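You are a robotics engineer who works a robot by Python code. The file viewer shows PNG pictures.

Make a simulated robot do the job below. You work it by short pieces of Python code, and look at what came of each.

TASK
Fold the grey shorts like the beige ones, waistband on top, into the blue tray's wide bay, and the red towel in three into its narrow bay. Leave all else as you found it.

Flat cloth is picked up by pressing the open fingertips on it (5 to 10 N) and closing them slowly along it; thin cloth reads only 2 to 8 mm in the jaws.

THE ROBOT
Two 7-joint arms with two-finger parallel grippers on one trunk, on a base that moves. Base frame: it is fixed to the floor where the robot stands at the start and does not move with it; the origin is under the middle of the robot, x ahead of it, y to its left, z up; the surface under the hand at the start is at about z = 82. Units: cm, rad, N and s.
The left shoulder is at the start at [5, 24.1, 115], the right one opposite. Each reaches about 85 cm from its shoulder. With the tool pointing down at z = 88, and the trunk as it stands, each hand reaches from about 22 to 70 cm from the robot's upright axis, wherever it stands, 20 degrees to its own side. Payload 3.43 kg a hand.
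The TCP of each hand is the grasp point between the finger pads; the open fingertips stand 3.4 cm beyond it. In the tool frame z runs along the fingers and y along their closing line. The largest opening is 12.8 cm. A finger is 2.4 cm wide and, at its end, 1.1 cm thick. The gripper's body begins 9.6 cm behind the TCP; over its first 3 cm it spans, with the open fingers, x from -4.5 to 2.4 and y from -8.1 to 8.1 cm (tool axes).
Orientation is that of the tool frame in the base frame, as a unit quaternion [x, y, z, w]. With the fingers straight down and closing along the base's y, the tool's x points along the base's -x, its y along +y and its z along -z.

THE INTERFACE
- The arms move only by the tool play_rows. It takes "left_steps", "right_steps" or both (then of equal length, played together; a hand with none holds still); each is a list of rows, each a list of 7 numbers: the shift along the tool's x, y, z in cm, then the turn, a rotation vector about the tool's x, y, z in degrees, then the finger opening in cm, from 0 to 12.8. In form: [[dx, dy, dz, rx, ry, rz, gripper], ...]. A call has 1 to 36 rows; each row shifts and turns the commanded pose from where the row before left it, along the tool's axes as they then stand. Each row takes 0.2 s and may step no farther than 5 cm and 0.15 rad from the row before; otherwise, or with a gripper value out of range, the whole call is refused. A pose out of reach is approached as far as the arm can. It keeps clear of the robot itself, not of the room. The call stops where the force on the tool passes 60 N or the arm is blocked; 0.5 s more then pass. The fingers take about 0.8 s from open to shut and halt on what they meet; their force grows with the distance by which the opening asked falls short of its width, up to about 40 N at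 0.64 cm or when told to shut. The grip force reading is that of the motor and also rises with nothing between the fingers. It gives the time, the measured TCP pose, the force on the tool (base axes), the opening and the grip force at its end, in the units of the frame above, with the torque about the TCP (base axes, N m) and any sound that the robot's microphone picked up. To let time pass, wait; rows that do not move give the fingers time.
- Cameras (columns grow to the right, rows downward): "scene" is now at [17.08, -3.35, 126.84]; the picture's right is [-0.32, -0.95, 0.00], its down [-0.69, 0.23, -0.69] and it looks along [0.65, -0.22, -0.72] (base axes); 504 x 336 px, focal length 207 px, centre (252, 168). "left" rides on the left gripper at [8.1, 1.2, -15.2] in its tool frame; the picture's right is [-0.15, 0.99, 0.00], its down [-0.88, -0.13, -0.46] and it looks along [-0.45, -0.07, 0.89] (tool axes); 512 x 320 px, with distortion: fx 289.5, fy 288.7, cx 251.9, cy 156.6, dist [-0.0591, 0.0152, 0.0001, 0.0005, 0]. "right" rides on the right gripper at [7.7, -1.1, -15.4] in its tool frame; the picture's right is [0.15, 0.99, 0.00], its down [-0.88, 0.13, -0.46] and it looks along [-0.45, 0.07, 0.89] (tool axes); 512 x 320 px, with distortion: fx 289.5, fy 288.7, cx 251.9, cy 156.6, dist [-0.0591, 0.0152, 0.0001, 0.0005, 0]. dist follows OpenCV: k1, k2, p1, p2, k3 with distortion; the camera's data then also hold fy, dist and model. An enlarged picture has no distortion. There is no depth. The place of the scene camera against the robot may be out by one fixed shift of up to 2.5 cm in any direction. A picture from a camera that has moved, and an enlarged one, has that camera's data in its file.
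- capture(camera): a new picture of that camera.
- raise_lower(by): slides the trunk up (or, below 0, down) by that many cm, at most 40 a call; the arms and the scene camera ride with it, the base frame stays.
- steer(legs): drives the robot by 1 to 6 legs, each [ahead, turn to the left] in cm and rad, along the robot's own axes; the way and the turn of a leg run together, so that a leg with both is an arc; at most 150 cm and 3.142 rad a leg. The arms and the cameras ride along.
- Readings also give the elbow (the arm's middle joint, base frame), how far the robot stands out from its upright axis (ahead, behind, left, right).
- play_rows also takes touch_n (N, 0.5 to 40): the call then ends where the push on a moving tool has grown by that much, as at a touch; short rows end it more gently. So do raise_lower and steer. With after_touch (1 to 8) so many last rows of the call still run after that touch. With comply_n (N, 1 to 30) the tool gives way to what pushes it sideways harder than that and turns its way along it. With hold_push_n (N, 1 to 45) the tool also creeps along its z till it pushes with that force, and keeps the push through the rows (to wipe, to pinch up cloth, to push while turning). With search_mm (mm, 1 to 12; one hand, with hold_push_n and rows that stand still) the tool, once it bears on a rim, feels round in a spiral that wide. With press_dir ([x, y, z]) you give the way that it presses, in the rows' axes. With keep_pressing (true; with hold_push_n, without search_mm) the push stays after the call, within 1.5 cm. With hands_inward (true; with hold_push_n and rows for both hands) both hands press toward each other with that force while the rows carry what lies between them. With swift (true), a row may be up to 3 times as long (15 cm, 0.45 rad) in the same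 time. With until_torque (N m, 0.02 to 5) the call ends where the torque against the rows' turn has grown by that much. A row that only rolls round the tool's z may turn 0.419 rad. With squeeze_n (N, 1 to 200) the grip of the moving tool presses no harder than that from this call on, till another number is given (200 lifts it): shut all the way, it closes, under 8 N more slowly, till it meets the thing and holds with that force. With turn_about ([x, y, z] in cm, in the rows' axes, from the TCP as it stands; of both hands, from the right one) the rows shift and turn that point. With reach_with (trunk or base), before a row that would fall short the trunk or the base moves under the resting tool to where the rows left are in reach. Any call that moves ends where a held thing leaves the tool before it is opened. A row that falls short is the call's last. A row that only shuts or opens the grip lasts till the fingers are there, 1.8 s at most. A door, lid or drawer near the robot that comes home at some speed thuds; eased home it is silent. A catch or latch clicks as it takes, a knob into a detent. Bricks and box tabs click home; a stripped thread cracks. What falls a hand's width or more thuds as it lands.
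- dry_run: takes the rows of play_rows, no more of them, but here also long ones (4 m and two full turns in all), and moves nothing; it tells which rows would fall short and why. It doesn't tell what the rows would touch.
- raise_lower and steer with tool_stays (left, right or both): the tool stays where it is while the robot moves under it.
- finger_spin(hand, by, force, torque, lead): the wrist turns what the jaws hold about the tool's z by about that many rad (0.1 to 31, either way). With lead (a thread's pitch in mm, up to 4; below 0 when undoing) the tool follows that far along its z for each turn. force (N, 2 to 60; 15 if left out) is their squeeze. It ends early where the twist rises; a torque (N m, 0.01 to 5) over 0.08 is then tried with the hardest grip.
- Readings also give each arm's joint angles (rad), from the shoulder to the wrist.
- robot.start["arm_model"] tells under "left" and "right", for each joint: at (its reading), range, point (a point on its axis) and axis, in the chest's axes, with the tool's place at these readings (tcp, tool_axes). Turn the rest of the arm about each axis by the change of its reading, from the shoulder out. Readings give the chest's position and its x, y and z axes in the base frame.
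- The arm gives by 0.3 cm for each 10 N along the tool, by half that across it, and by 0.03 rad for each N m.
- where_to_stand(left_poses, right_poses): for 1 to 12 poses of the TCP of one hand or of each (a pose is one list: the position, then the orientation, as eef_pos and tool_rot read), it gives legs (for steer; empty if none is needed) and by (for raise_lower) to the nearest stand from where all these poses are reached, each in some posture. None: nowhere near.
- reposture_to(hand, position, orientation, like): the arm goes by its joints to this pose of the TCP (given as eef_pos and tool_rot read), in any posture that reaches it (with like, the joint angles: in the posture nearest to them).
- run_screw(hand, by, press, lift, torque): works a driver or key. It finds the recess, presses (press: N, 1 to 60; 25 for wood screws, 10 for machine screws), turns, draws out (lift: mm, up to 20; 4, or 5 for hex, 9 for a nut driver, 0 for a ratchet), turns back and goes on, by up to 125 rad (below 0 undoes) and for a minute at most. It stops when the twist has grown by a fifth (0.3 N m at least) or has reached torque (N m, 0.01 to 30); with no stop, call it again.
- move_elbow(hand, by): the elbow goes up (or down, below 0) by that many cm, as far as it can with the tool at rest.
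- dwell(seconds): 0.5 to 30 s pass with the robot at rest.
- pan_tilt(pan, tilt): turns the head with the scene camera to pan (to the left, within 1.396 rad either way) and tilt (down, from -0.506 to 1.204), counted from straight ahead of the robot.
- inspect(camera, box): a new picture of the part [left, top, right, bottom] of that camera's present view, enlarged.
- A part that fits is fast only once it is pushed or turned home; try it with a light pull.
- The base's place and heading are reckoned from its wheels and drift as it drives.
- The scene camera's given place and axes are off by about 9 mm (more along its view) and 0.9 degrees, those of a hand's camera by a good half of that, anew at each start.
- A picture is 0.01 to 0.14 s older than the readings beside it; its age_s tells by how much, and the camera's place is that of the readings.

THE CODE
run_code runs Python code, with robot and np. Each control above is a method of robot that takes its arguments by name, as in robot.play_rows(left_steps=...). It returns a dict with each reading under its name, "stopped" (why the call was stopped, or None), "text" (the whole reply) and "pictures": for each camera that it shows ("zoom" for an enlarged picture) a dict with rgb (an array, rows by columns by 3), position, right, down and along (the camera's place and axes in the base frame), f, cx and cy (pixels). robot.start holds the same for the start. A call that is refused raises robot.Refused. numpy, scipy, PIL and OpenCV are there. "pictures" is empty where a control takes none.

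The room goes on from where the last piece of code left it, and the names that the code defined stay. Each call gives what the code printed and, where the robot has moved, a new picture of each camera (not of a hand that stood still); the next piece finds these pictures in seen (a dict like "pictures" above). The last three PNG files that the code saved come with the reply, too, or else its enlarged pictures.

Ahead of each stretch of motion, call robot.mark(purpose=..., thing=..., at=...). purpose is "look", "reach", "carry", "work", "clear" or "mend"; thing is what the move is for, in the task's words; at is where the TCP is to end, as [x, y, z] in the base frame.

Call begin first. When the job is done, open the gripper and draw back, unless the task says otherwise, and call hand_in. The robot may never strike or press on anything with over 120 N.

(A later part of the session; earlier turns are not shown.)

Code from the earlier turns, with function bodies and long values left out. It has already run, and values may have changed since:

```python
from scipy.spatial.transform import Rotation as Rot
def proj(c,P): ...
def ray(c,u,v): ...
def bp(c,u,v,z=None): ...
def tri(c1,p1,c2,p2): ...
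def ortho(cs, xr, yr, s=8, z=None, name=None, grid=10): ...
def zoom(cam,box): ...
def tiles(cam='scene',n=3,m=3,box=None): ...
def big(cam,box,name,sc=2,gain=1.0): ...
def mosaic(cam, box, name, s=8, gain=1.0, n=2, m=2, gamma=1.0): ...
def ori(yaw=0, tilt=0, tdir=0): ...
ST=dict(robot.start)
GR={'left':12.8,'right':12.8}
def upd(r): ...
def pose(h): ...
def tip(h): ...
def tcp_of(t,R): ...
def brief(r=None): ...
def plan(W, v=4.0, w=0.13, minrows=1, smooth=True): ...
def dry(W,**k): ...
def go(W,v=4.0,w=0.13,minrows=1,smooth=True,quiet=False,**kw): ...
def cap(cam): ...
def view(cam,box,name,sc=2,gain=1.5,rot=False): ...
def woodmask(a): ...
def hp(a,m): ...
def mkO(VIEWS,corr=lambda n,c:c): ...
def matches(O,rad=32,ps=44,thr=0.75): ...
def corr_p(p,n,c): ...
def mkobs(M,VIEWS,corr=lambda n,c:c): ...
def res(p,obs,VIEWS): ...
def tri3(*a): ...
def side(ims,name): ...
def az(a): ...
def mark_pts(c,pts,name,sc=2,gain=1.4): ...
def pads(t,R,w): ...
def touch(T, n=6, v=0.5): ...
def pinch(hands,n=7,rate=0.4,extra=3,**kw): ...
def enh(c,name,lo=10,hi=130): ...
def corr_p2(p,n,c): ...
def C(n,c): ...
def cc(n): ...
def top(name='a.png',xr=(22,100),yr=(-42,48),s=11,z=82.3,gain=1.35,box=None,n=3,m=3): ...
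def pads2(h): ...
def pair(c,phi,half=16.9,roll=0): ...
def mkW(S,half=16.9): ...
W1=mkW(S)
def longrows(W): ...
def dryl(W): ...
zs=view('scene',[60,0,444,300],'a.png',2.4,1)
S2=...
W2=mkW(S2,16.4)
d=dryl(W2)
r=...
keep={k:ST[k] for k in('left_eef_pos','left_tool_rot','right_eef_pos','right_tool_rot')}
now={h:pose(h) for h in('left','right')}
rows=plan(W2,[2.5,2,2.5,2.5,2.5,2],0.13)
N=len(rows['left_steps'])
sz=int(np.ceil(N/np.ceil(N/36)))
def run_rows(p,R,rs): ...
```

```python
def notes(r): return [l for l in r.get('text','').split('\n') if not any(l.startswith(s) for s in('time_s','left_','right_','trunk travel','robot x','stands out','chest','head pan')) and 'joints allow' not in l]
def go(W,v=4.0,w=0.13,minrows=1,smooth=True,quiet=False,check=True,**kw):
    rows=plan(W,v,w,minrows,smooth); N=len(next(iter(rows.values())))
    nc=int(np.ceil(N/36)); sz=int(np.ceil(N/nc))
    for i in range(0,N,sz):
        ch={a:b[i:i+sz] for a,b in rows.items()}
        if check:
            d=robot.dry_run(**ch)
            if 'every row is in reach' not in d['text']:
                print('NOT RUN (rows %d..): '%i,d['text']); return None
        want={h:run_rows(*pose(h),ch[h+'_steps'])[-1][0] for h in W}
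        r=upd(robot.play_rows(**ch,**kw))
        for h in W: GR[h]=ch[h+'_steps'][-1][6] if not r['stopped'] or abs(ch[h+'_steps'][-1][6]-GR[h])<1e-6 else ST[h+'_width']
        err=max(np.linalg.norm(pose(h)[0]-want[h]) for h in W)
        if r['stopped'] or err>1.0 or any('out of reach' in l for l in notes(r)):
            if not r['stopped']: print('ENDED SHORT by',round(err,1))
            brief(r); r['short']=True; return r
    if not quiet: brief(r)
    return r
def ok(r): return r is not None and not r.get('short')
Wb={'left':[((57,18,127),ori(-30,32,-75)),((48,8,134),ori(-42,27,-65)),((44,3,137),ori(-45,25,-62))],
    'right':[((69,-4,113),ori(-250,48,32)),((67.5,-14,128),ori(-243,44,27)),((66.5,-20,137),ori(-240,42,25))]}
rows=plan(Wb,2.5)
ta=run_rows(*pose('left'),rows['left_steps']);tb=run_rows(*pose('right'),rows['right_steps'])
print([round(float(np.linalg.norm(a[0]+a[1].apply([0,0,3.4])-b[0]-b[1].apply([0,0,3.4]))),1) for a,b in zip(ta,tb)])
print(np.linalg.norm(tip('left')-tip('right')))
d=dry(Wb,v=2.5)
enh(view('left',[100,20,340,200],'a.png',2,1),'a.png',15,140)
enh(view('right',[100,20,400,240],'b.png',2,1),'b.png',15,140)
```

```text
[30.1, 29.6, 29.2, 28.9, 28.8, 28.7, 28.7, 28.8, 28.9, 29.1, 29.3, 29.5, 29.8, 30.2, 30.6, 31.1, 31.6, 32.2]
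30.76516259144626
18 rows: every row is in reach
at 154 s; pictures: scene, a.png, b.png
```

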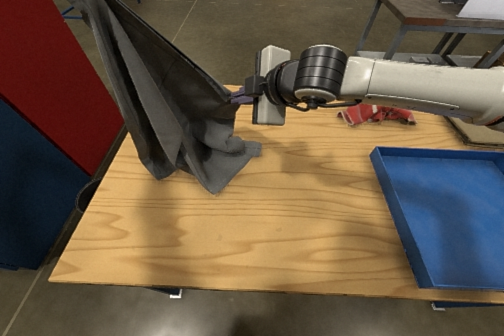

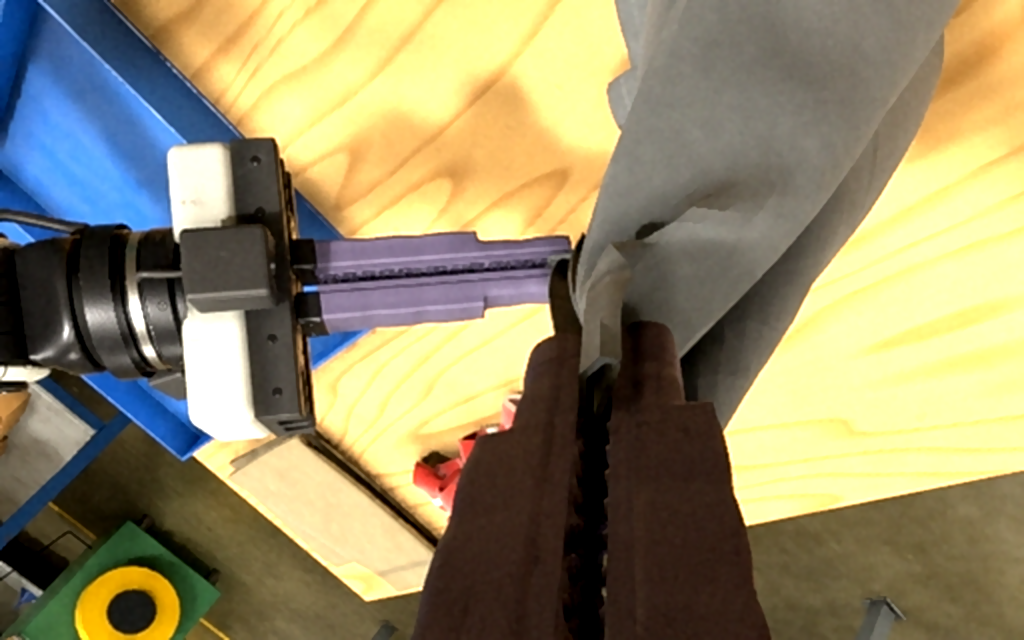

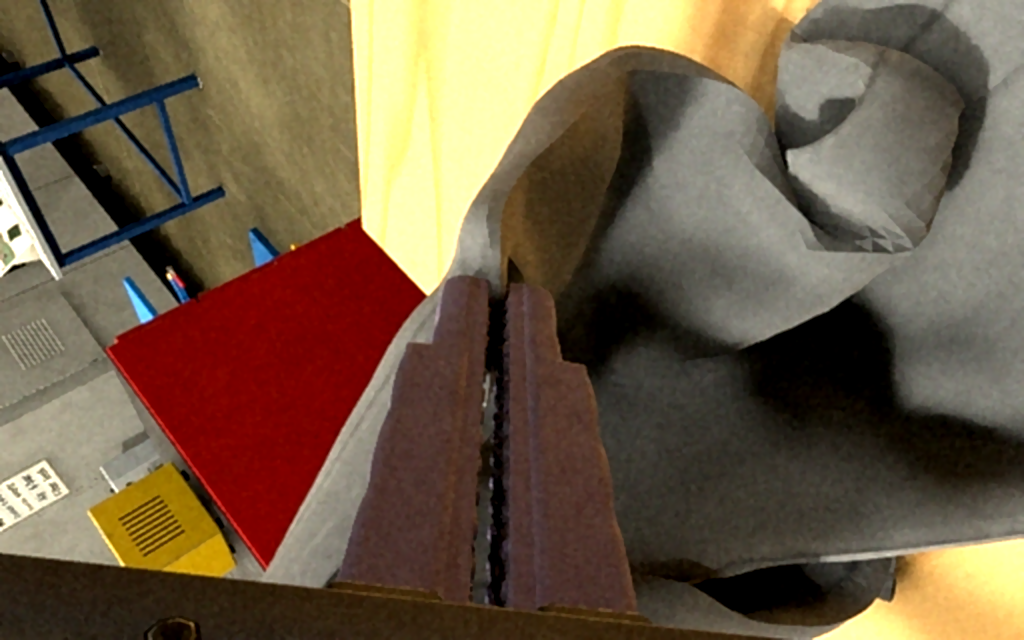

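```python
robot.mark(purpose='mend',thing='grey shorts: hang straight again',at=[43,4,140])
r=go(Wb,v=2.5)
if ok(r):
    rows=plan(W2,[2.5,2,2.5,2.5,2.5,2],0.13)
    print(robot.dry_run(**{a:b[:36] for a,b in rows.items()})['text'])
    print(ST['left_elbow'],ST['right_elbow'])
```

```text
t 157.8 stopped: None base [7.9, -0.17, -0.004] chest [7.92, -0.02, 122.62]
  left tip [ 44.1   2.9 137. ] z [ 0.21 -0.37 -0.91] y [ 0.71  0.69 -0.12] F [0.7, -1.1, -0.9] w 0.36 gf 17.3 q [2.46, 0.48, -1.43, 1.48, 2.31, -1.68, 0.49]
  right tip [ 66.7 -20.2 136.8] z [ 0.6   0.29 -0.75] y [-0.64 -0.39 -0.66] F [0.8, 1.3, 0.4] w 0.36 gf 10.1 q [2.13, 0.69, -1.27, 1.29, -1.48, 1.61, 1.75]
  > left joints allow a turn about the tool's z of: [3.665, -2.793]
  > right joints allow a turn about the tool's z of: [1.222, -4.712]
left hand would fall short: row 6, 7, 8 (row 6: the arm would meet the robot's body; short by 0.9 cm and 0.017 rad; another posture of the arm reaches the last pose; with reach_with the robot looks for a place from which the rows are in reach)
[30.6, 36.7, 144.8] [33.9, -42.3, 136.59]
at 158 s; pictures: scene, right, left
```

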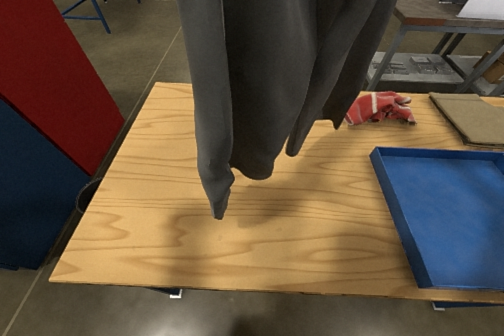

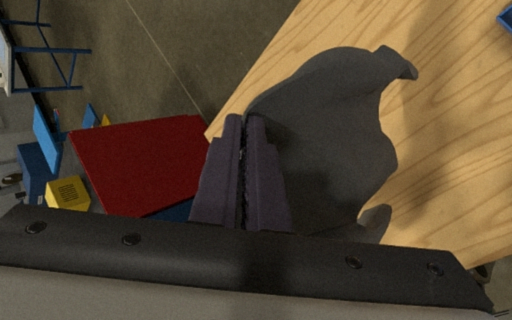

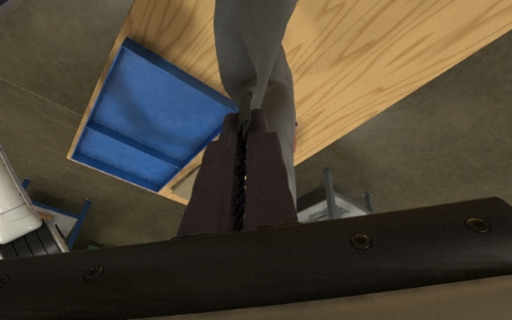

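```python
S2=[((59,-19,132),-24,0,ori(-25,45,-80),ori(-238,42,15)),
    ((60,-26,126),-7,0,ori(-8,60,-95),ori(-238,42,10)),
    ((59.5,-13,113),0,0,ori(0,55,-95),ori(-242,45,20)),
    ((59,3,97),0,0,ori(0,55,-90),ori(-250,50,30)),
    ((58.5,14,87),0,0,ori(0,55,-90),ori(-255,55,33)),
    ((58.5,20,85.5),0,0,ori(0,57,-90),ori(-258,57,35))]
W2=mkW(S2,16.0)
V2=[2.6,2.4,2.8,2.8,2.8,2.4]
rows=plan(W2,V2,0.14); print(len(rows['left_steps']))
print(robot.dry_run(**{a:b[:36] for a,b in rows.items()})['text'])
def lowest(t,R):
    pts=[(x,y,-9.6-3.4-dz) for x in(-4.5,2.4) for y in(-8.1,8.1) for dz in(0,3)]+[(x,y,-18.6) for x in(11,) for y in(-4,4)]
    return (np.array(t)+R.apply(pts))[:,2].min()
for h in W2: print(h,lowest(*W2[h][-1]))
```

```text
35
every row is in reach
left 85.78707585483743
right 85.54063752257365
at 163 s; pictures: scene
```

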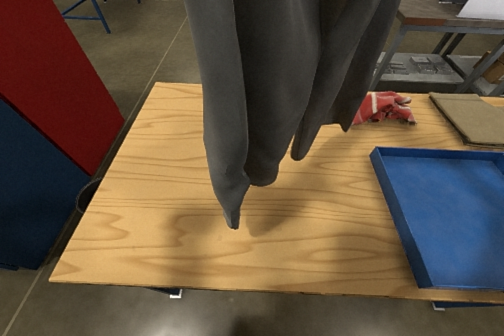

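```python
robot.mark(purpose='work',thing='grey shorts: lay flat',at=[42,23,87])
r=go(W2,v=V2,w=0.14); ts=top()
```

```text
t 171.4 stopped: None base [7.9, -0.17, -0.004] chest [7.92, -0.03, 122.6]
  left tip [42.6 20.  85.6] z [-0.01 -0.84 -0.55] y [ 0.    0.55 -0.84] F [0.4, -0.7, -0.1] w 0.36 gf 17.4 q [1.09, 1.33, -1.75, 1.78, 2.58, -0.84, -0.34]
  right tip [74.9 19.7 85.2] z [ 0.69  0.48 -0.54] y [-0.63  0.03 -0.78] F [1.3, 0.5, 1.8] w 0.36 gf 10.7 q [1.0, -0.19, -1.38, 0.78, -2.84, 0.52, 2.78]
  > left joints allow a turn about the tool's z of: [2.793, -3.491]
  > right joints allow a turn about the tool's z of: [0.349, -2.269]
at 172 s; pictures: scene, right, left, a.png
```

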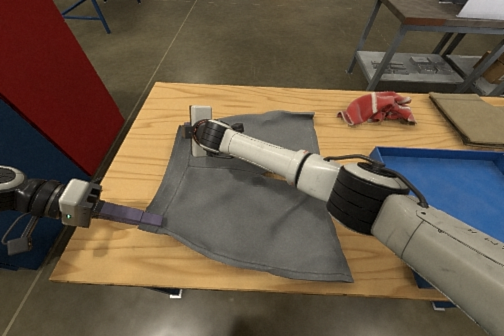

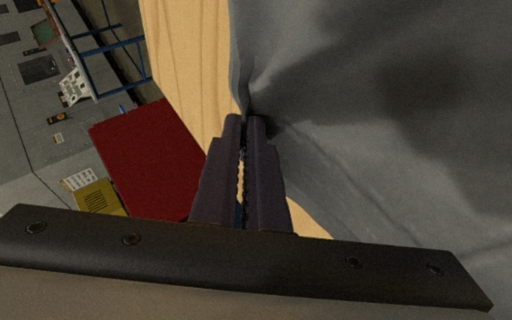

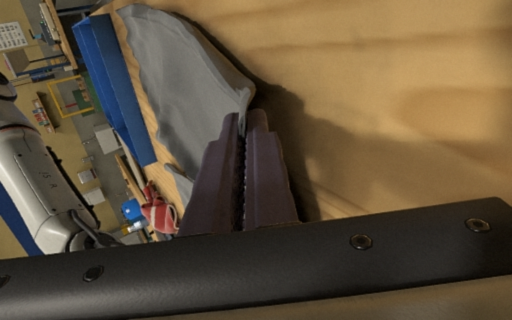

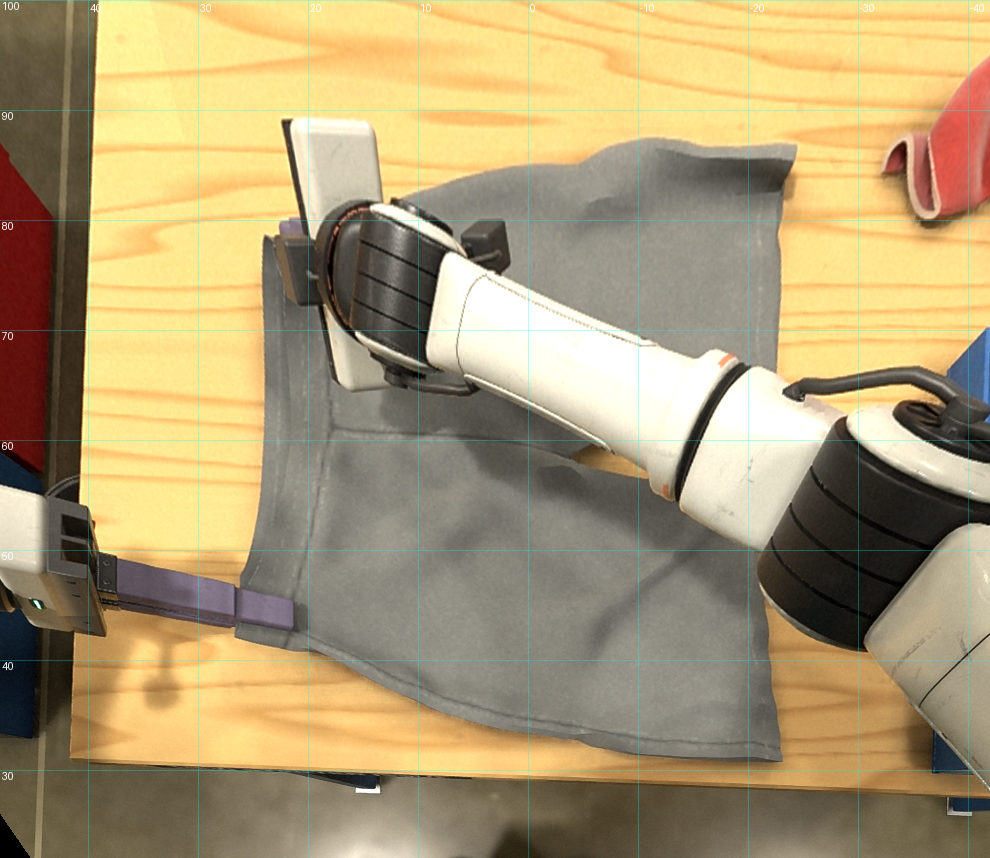

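```python
robot.mark(purpose='clear',thing='grey shorts, far waistband corner',at=[68,14,97])
t=tip('right')
r=go({'right':[(t+[0.3,0,0],None,2.6)]},minrows=4,quiet=True)
Wr={'right':[(t+[-1,-1.5,5],ori(-255,52,35),3),((62,3,98),ori(-215,35,30),4),((47,-12,99),ori(-160,18,20),4.5),((36,-20,94),ori(-110,3,0),4.5),((33,-21,90),ori(-90,0,0),4.5)]}
robot.mark(purpose='reach',thing='grey shorts, near hem corner',at=[33,-21,93.4])
r=go(Wr,v=3.5,w=0.145); ts=top()
```

```text
NOT RUN (rows 0..):  right hand would fall short: row 21, 22, 23 (row 21: joint 4 at its end (1 is at the shoulder); short by 0.7 cm and 0.035 rad; the last pose is in reach with the trunk moved by -20.0 cm; with reach_with the robot looks for a place from which the rows are in reach)
at 173 s; pictures: scene, right, a.png
```

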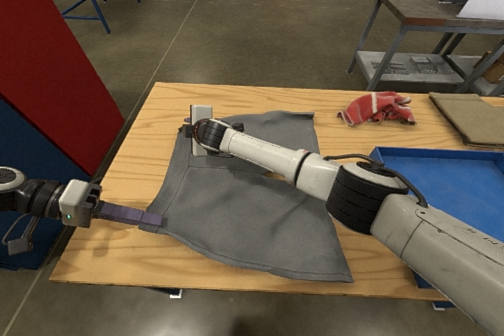

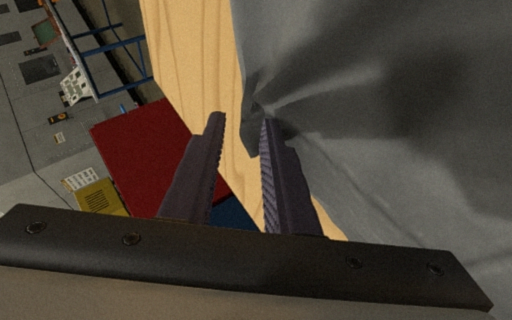

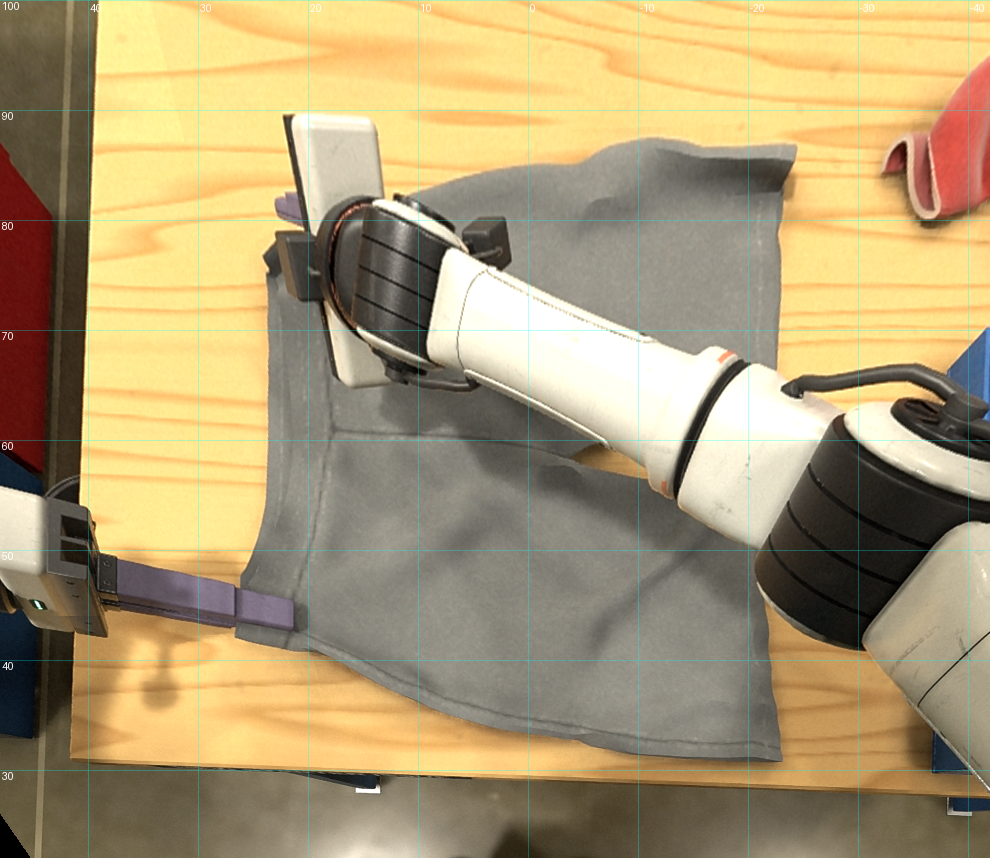

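```python
Wr={'right':[(t+[-1,-1.5,5],ori(-255,52,35),3),((62,3,98),ori(-215,35,30),4),((47,-12,98),ori(-160,12,30),4.5),((38,-19,93),ori(-112,8,170),4.5),((34,-21,89),ori(-90,15,180),4.5)]}
r=go(Wr,v=3.5,w=0.145); ts=top()
```

```text
t 178.1 stopped: None base [7.9, -0.17, -0.004] chest [7.92, -0.02, 122.58]
  left tip [42.6 20.  85.6] z [-0.01 -0.84 -0.54] y [ 0.    0.54 -0.84] F [0.4, -1.7, 0.1] w 0.36 gf 17.5 q [1.08, 1.33, -1.75, 1.77, 2.59, -0.84, -0.34]
  right tip [ 33.9 -20.8  89.1] z [-0.26  0.   -0.97] y [ 0.97  0.   -0.26] F [-1.1, -0.4, 0.7] w 4.36 gf 0.1 q [1.4, 1.0, -1.67, 2.28, -1.54, 1.52, -0.29]
  > right joints allow a turn about the tool's z of: [3.142, -2.618]
at 178 s; pictures: scene, right, a.png
```

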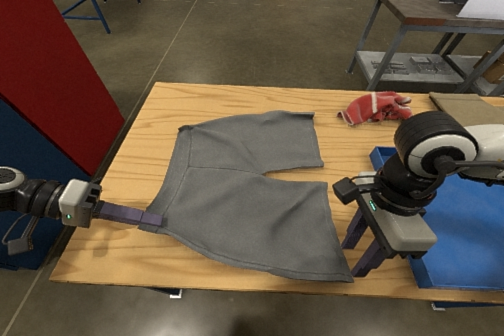

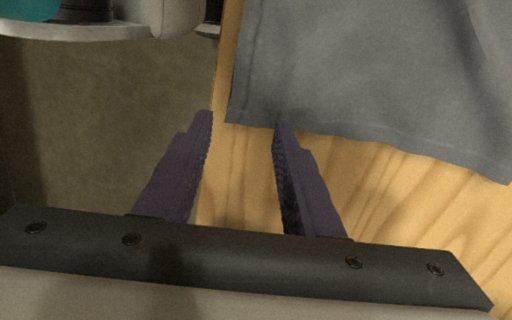

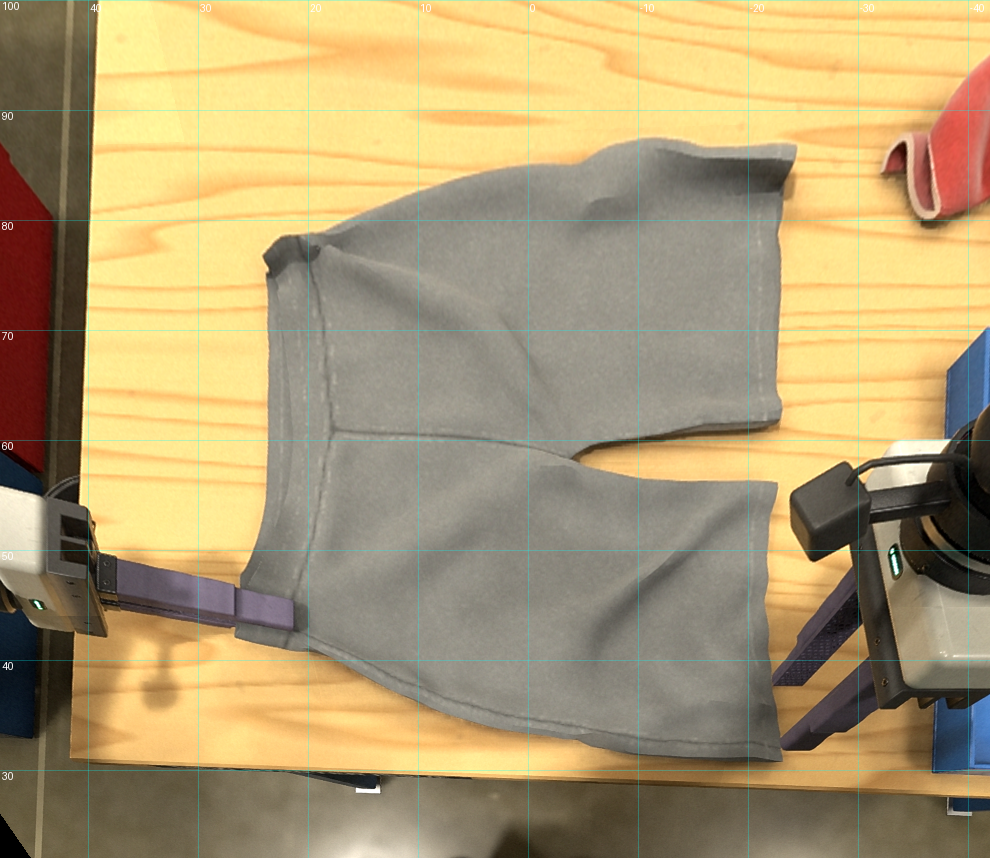

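```python
enh(view('scene',[165,105,225,145],'a.png',2,1),'a.png',30,170)
enh(view('scene',[260,100,330,145],'b.png',2,1),'b.png',30,170)
zr=view('right',[170,30,340,160],'c.png',2,1); enh(zr,'c.png',20,150)
cr=cc('right'); print(bp(cr,225,123,82.2),bp(cr,243,0,82.2),bp(cr,300,130,82.2), 'table edge',bp(cr,207,150,82),bp(cr,224,20,82))
```

```text
[ 30.36690855 -23.18193618  82.2       ] [ 30.62664959 -12.17572747  82.2       ] [ 37.63224266 -22.11924984  82.2       ] table edge [ 28.69166902 -26.71326943  82.        ] [ 29.10412893 -13.95013153  82.        ]
at 178 s; pictures: a.png, b.png, c.png
```

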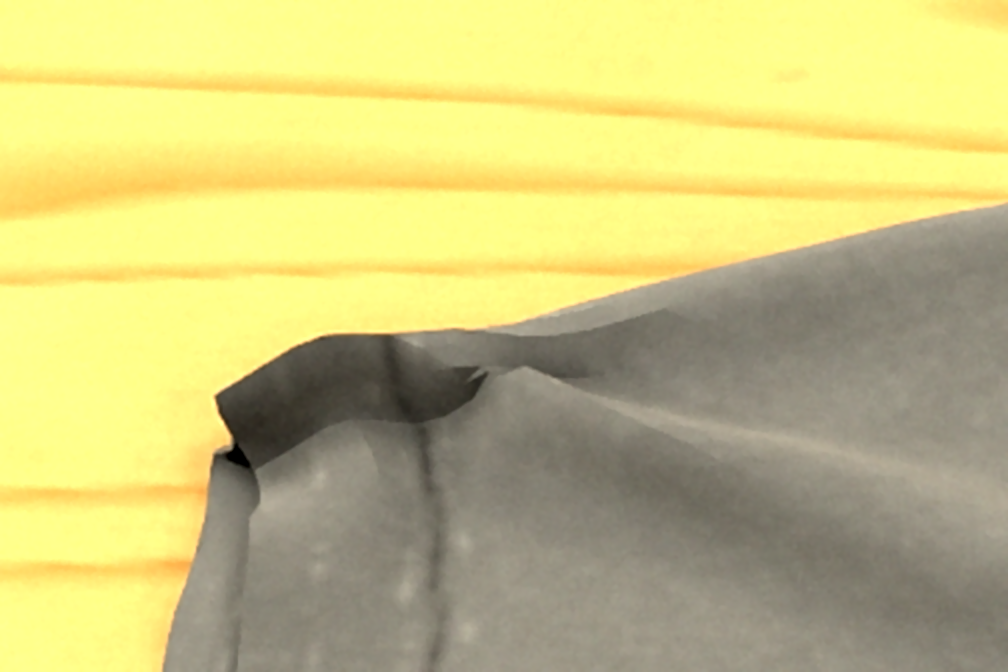

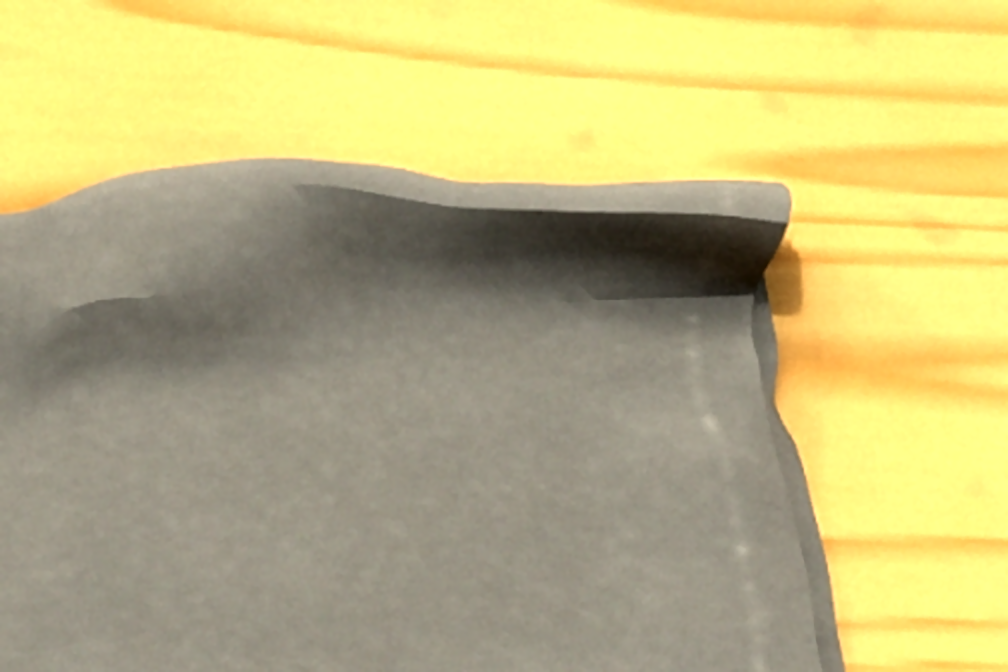

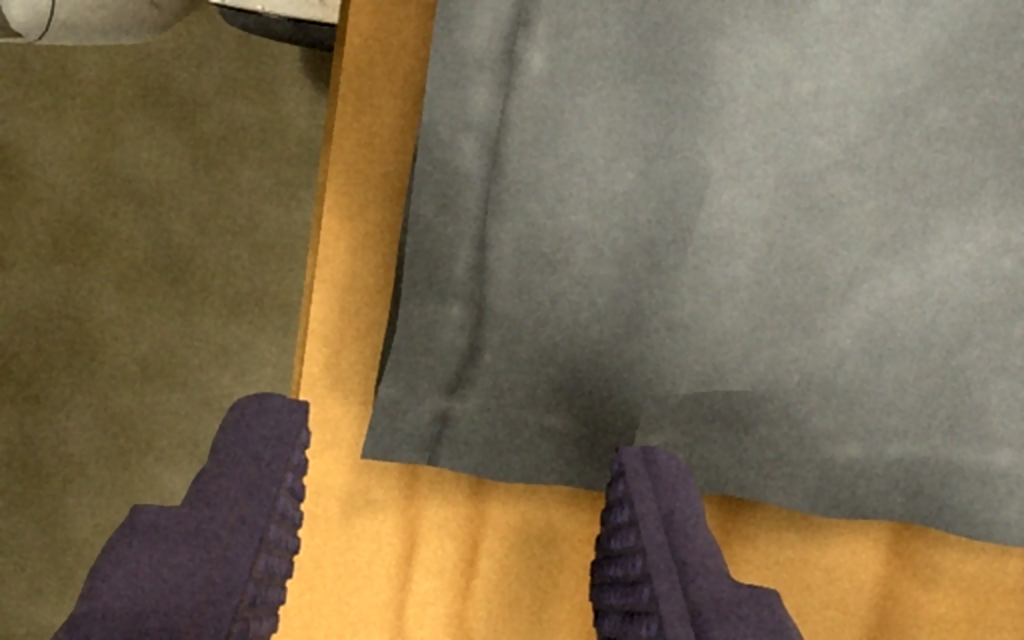

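```python
RR=ori(-90,15,90); g=np.array([31.7,-20.9,82.4])
robot.mark(purpose='reach',thing='grey shorts, near hem corner',at=tcp_of(g,RR).tolist())
r=go({'right':[(g+[0.1,-0.5,2.0],RR,3.5)]},v=2,w=0.1,quiet=True)
if ok(r):
    r=touch({'right':g+[0,0.2,-0.9]},6,0.6)
    zr=view('right',[170,50,340,170],'a.png',2,1); enh(zr,'a.png',20,150)
```

```text
t 181.2 stopped: stopped in row 5 (right hand): the force on the tool changed by as much as was asked; the commanded pose now lies on the row's line, as far along as the tool got base [7.9, -0.16, -0.004] chest [7.9, -0.0, 122.57]
  left tip [42.6 20.  85.6] z [-0.01 -0.84 -0.54] y [ 0.    0.54 -0.84] F [0.3, -0.9, 1.1] w 0.36 gf 17.2 q [1.08, 1.33, -1.75, 1.77, 2.59, -0.84, -0.34]
  right tip [ 31.8 -20.9  82.6] z [ 0.    0.25 -0.97] y [ 1. -0. -0.] F [0.3, -0.7, 2.7] w 3.52 gf 0.4 q [1.13, 1.35, -1.78, 2.48, -2.06, 1.04, -0.38]
  > right joints allow a turn about the tool's z of: [3.316, -2.618]
  > stopped in row 5 (right hand): the force on the tool changed by as much as was asked; the commanded pose now lies on the row's line, as far along as the tool got
at 181 s; pictures: scene, right, a.png
```

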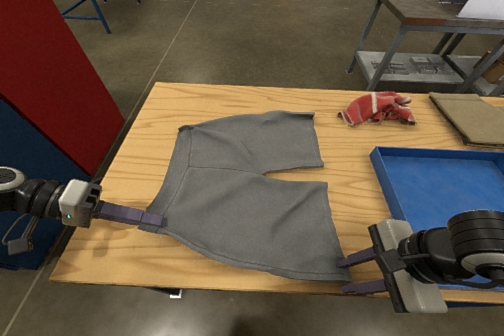

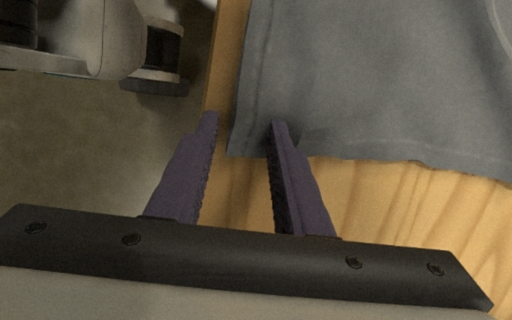

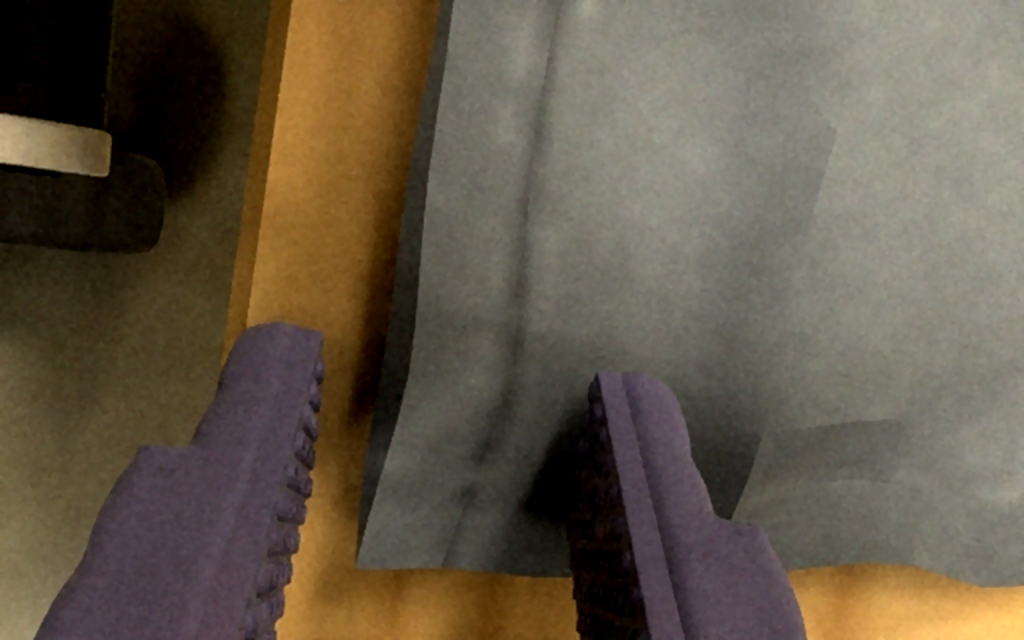

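```python
r=pinch('right',7,rate=0.5)
def foldW():
    W={'left':[],'right':[]}
    for th in (20,45,70,95,120,145,165,180):
        f=th/180; c,s_=np.cos(np.radians(th)),np.sin(np.radians(th))
        zl_=85.6+(84.3-85.6)*f+14*s_*(1 if th<150 else 0.7); zr_=82.7+(84.0-82.7)*f+23.5*s_*(1 if th<150 else 0.75)
        W['left'].append(((59.7-17.1*c,20.0,zl_),ori(175*f,57-9*f,-90+30*f)))
        lean=np.array([48*max(0,f-0.15)/0.85,15*(1-f)])
        W['right'].append(((57.8-26.0*c,-20.9,zr_),ori(-90,np.linalg.norm(lean),np.degrees(np.arctan2(lean[1],lean[0])))))
    return W
WF=foldW(); d=dry(WF,v=2.8,w=0.14)
for h in WF: print(h,[round(lowest(*a),1) for a in WF[h]])
zr=view('right',[170,50,340,170],'a.png',2,1); enh(zr,'a.png',20,150)
```

```text
t 188.9 stopped: None base [7.9, -0.16, -0.004] chest [7.89, 0.01, 122.58]
  left tip [42.6 20.  85.6] z [-0.01 -0.84 -0.54] y [ 0.01  0.54 -0.84] F [0.3, -1.0, 1.2] w 0.36 gf 17.2 q [1.08, 1.33, -1.75, 1.77, 2.59, -0.84, -0.35]
  right tip [ 31.7 -20.9  82.5] z [ 0.    0.25 -0.97] y [ 1. -0.  0.] F [-1.7, -1.4, 7.0] w 0.48 gf 7.9 q [1.13, 1.35, -1.78, 2.48, -2.06, 1.03, -0.38]
  > right joints allow a turn about the tool's z of: [3.316, -2.618]
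28 rows: right hand would fall short: row 2, 3, 4 (row 2: joint 4 at its end (1 is at the shoulder); short by 2.9 cm and 0.017 rad; another posture of the arm reaches the last pose; with reach_with the robot looks for a place from which the rows are in reach)
left [np.float64(90.0), np.float64(95.2), np.float64(99.4), np.float64(101.9), np.float64(100.8), np.float64(95.1), np.float64(88.9), np.float64(86.1)]
right [np.float64(102.5), np.float64(110.7), np.float64(115.2), np.float64(115.3), np.float64(110.9), np.float64(102.5), np.float64(92.3), np.float64(86.7)]
at 189 s; pictures: scene, right, a.png
```

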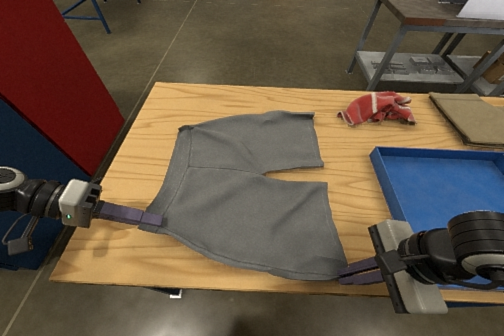

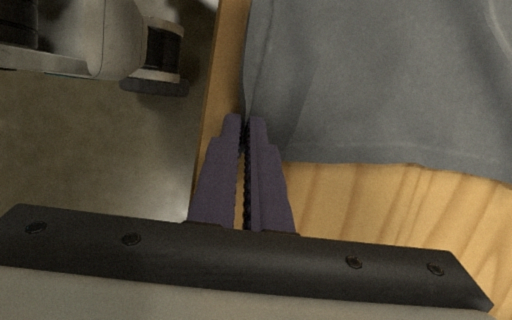

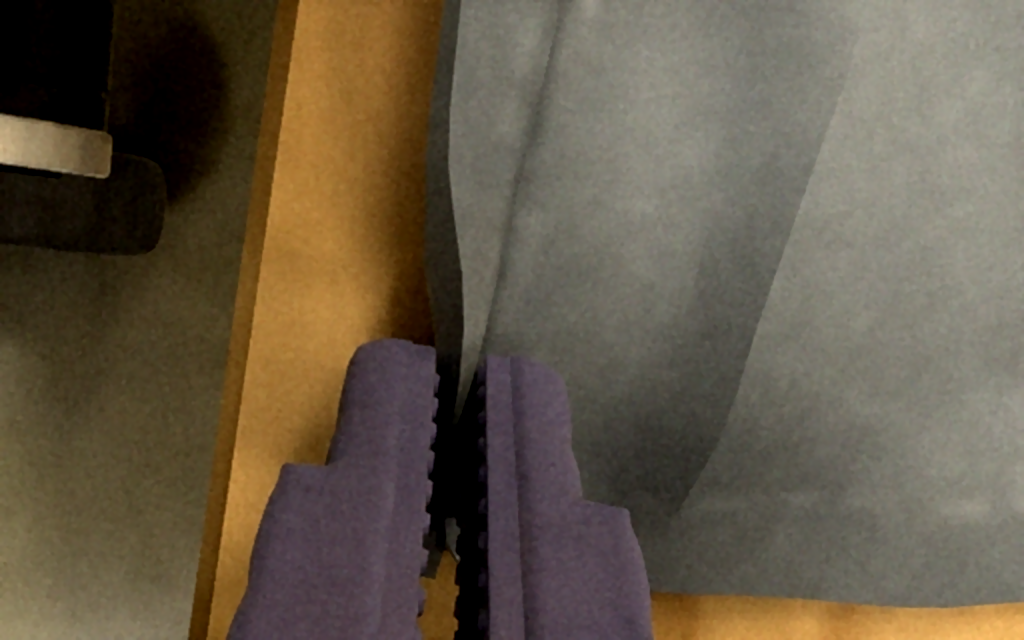

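```python
def foldW(ths):
    W={'left':[],'right':[]}
    for th in ths:
        f=th/180; c,s_=np.cos(np.radians(th)),np.sin(np.radians(th))
        zl_=85.6+(84.3-85.6)*f+14*s_*(1 if th<150 else 0.7); zr_=82.7+(84.0-82.7)*f+23.5*s_*(1 if th<150 else 0.75)
        W['left'].append(((59.7-17.1*c,20.0,zl_),ori(175*f,57-9*f,-90+30*f)))
        lean=np.array([np.interp(th,[0,20,45,70,120,180],[0,-13,-12,2,28,48]),np.interp(th,[0,45,120],[15,18,0])])
        W['right'].append(((57.8-26.0*c+(1 if th<50 else 0),-20.9,zr_),ori(-90,np.linalg.norm(lean),np.degrees(np.arctan2(lean[1],lean[0])))))
    return W
d=dry(foldW((20,45,70,95,120,145,165,180)),v=2.8,w=0.14)
if 'every row' in d['text']:
    robot.mark(purpose='work',thing='grey shorts: fold leg on leg',at=[81,-21,86])
    r=go(foldW((20,45,70,95,120,140)),v=2.3,w=0.12)
    zs=view('scene',[130,70,400,260],'a.png',2.4,1); enh(zs,'a.png',20,170)
```

```text
28 rows: every row is in reach
t 194.9 stopped: None base [7.89, -0.16, -0.004] chest [7.88, 0.0, 122.71]
  left tip [72.8 20.  93.5] z [ 0.31 -0.7  -0.64] y [-0.75 -0.6   0.3 ] F [-1.5, -0.1, 1.7] w 0.36 gf 17.2 q [1.41, 0.78, -1.7, 1.03, 2.48, -0.89, 2.21]
  right tip [ 77.8 -21.   98.5] z [ 0.57  0.   -0.82] y [ 0.82 -0.    0.57] F [0.9, 1.2, 0.1] w 0.24 gf 39.9 q [1.53, 0.61, -1.57, 1.38, -2.05, 1.12, -0.7]
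  > left joints allow a turn about the tool's z of: [5.411, -0.873]
  > right joints allow a turn about the tool's z of: [4.189, -2.443]
at 195 s; pictures: scene, right, left, a.png
```

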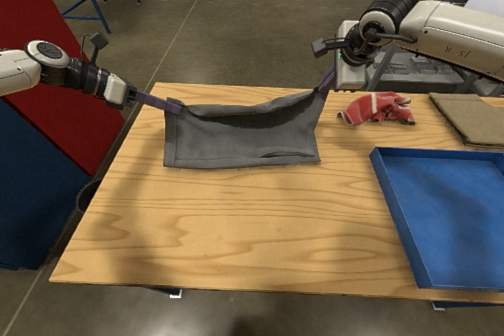

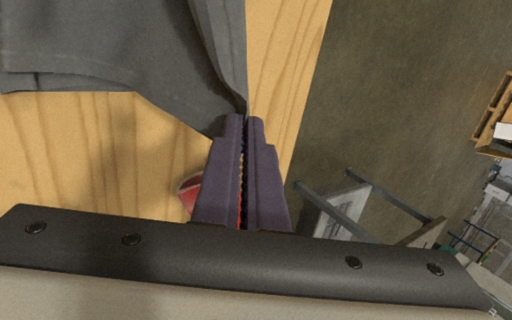

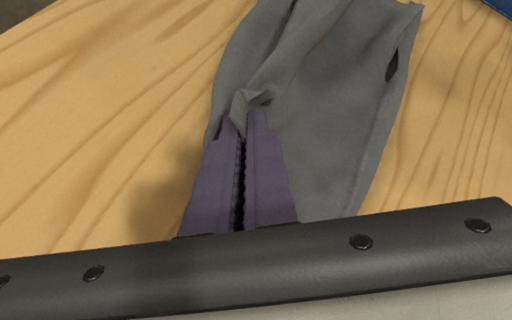

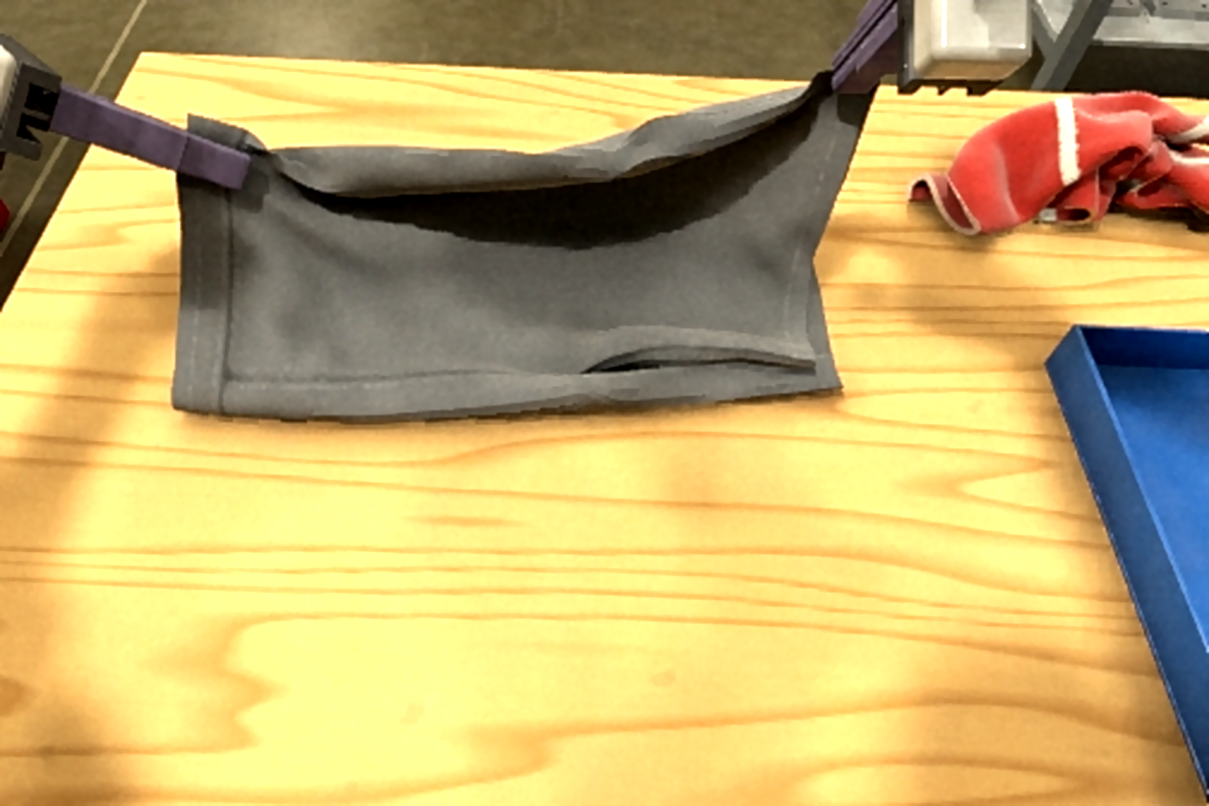

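```python
ts=top(xr=(50,100),yr=(-35,35),s=14,z=82.6)
cs=C('scene',zs)
for nm,p,z in(('waist fold',(175,405),83),('seam at waist',(228,380),83.5),('hem lower inner',(843,389),82.3),('hem upper inner',(815,368),82.8),('crotch',(585,372),83)): print(nm,bp(cs,*p,z).round(1))
zr=view('right',[0,0,300,180],'b.png',2,1); enh(zr,'b.png',20,150)
zl=view('left',[170,0,450,220],'c.png',2,1); enh(zl,'c.png',20,170)
```

```text
waist fold [60.8 24.8 83. ]
seam at waist [62.6 21.4 83.5]
hem lower inner [ 63.6 -22.4  82.3]
hem upper inner [ 65.1 -20.5  82.8]
crotch [64.2 -3.6 83. ]
at 195 s; pictures: a.png, b.png, c.png
```

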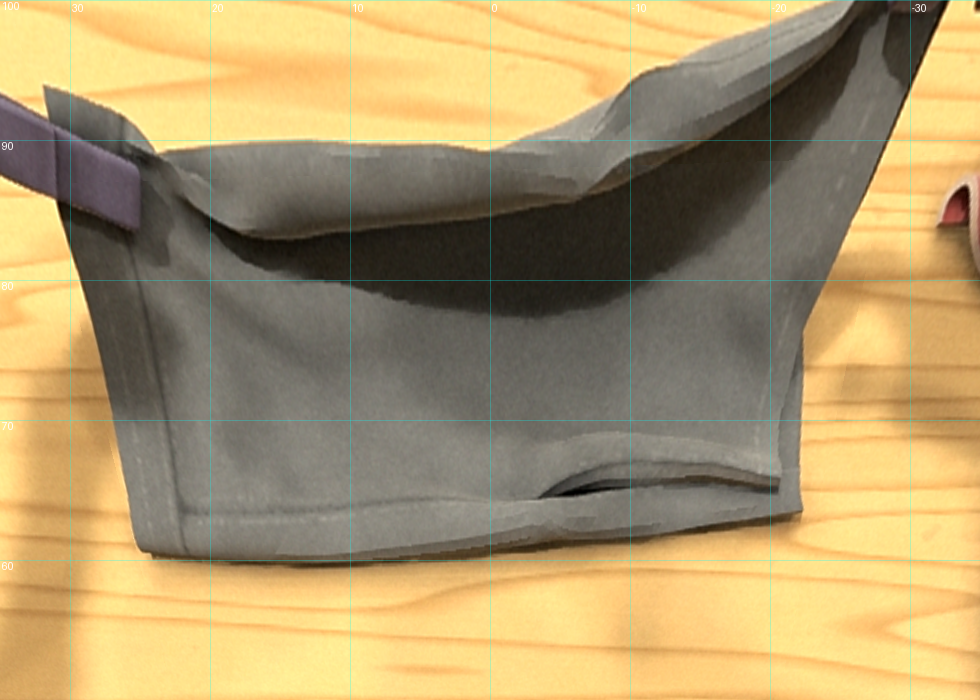

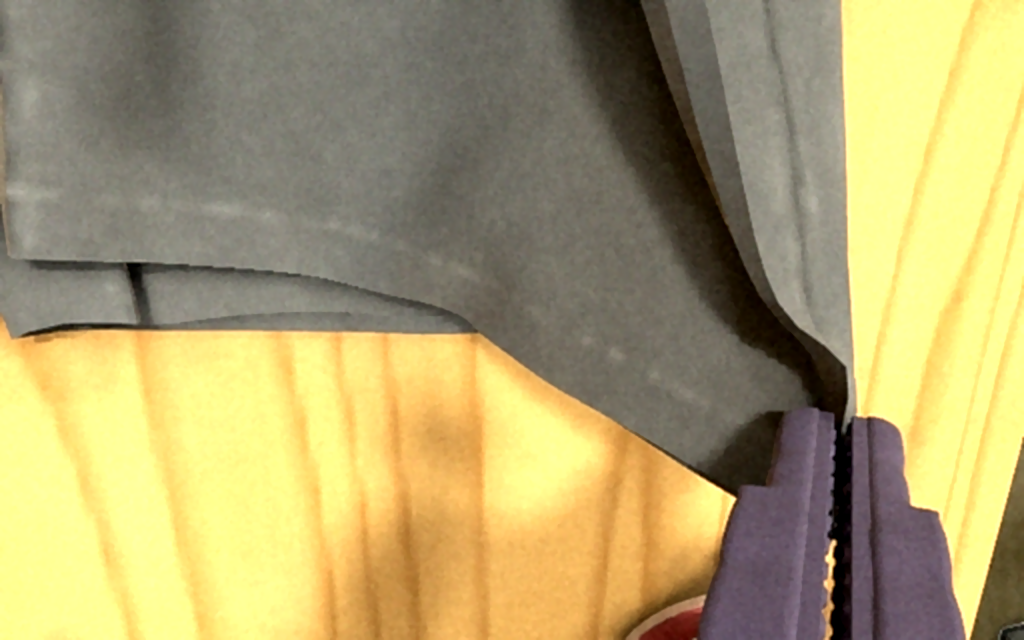

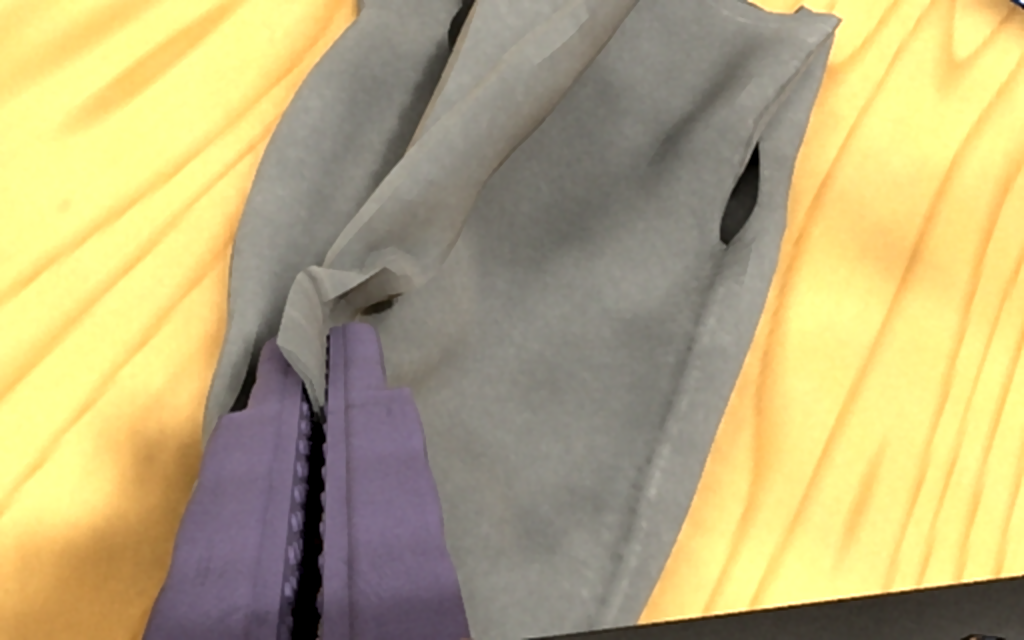

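```python
robot.mark(purpose='mend',thing='grey shorts: set the crease on the centre seam',at=[52,-21,107])
Wb={'left':[((63,20,96),ori(110,52,-72)),((53.5,20,96),ori(85,53,-76))],'right':[((65,-20.9,103),ori(-90,18,0)),((52,-20.9,103.5),ori(-90,0,0))]}
r=go(Wb,v=2.5,w=0.12,quiet=True)
if ok(r):
    zs=view('scene',[130,70,400,260],'a.png',2.4,1); enh(zs,'a.png',20,170)
    zr=view('right',[100,0,512,220],'b.png',2,1); enh(zr,'b.png',20,150)
    zl=view('left',[50,0,450,220],'c.png',2,1); enh(zl,'c.png',20,170)
```

```text
at 199 s; pictures: scene, right, left, a.png, b.png, c.png
```

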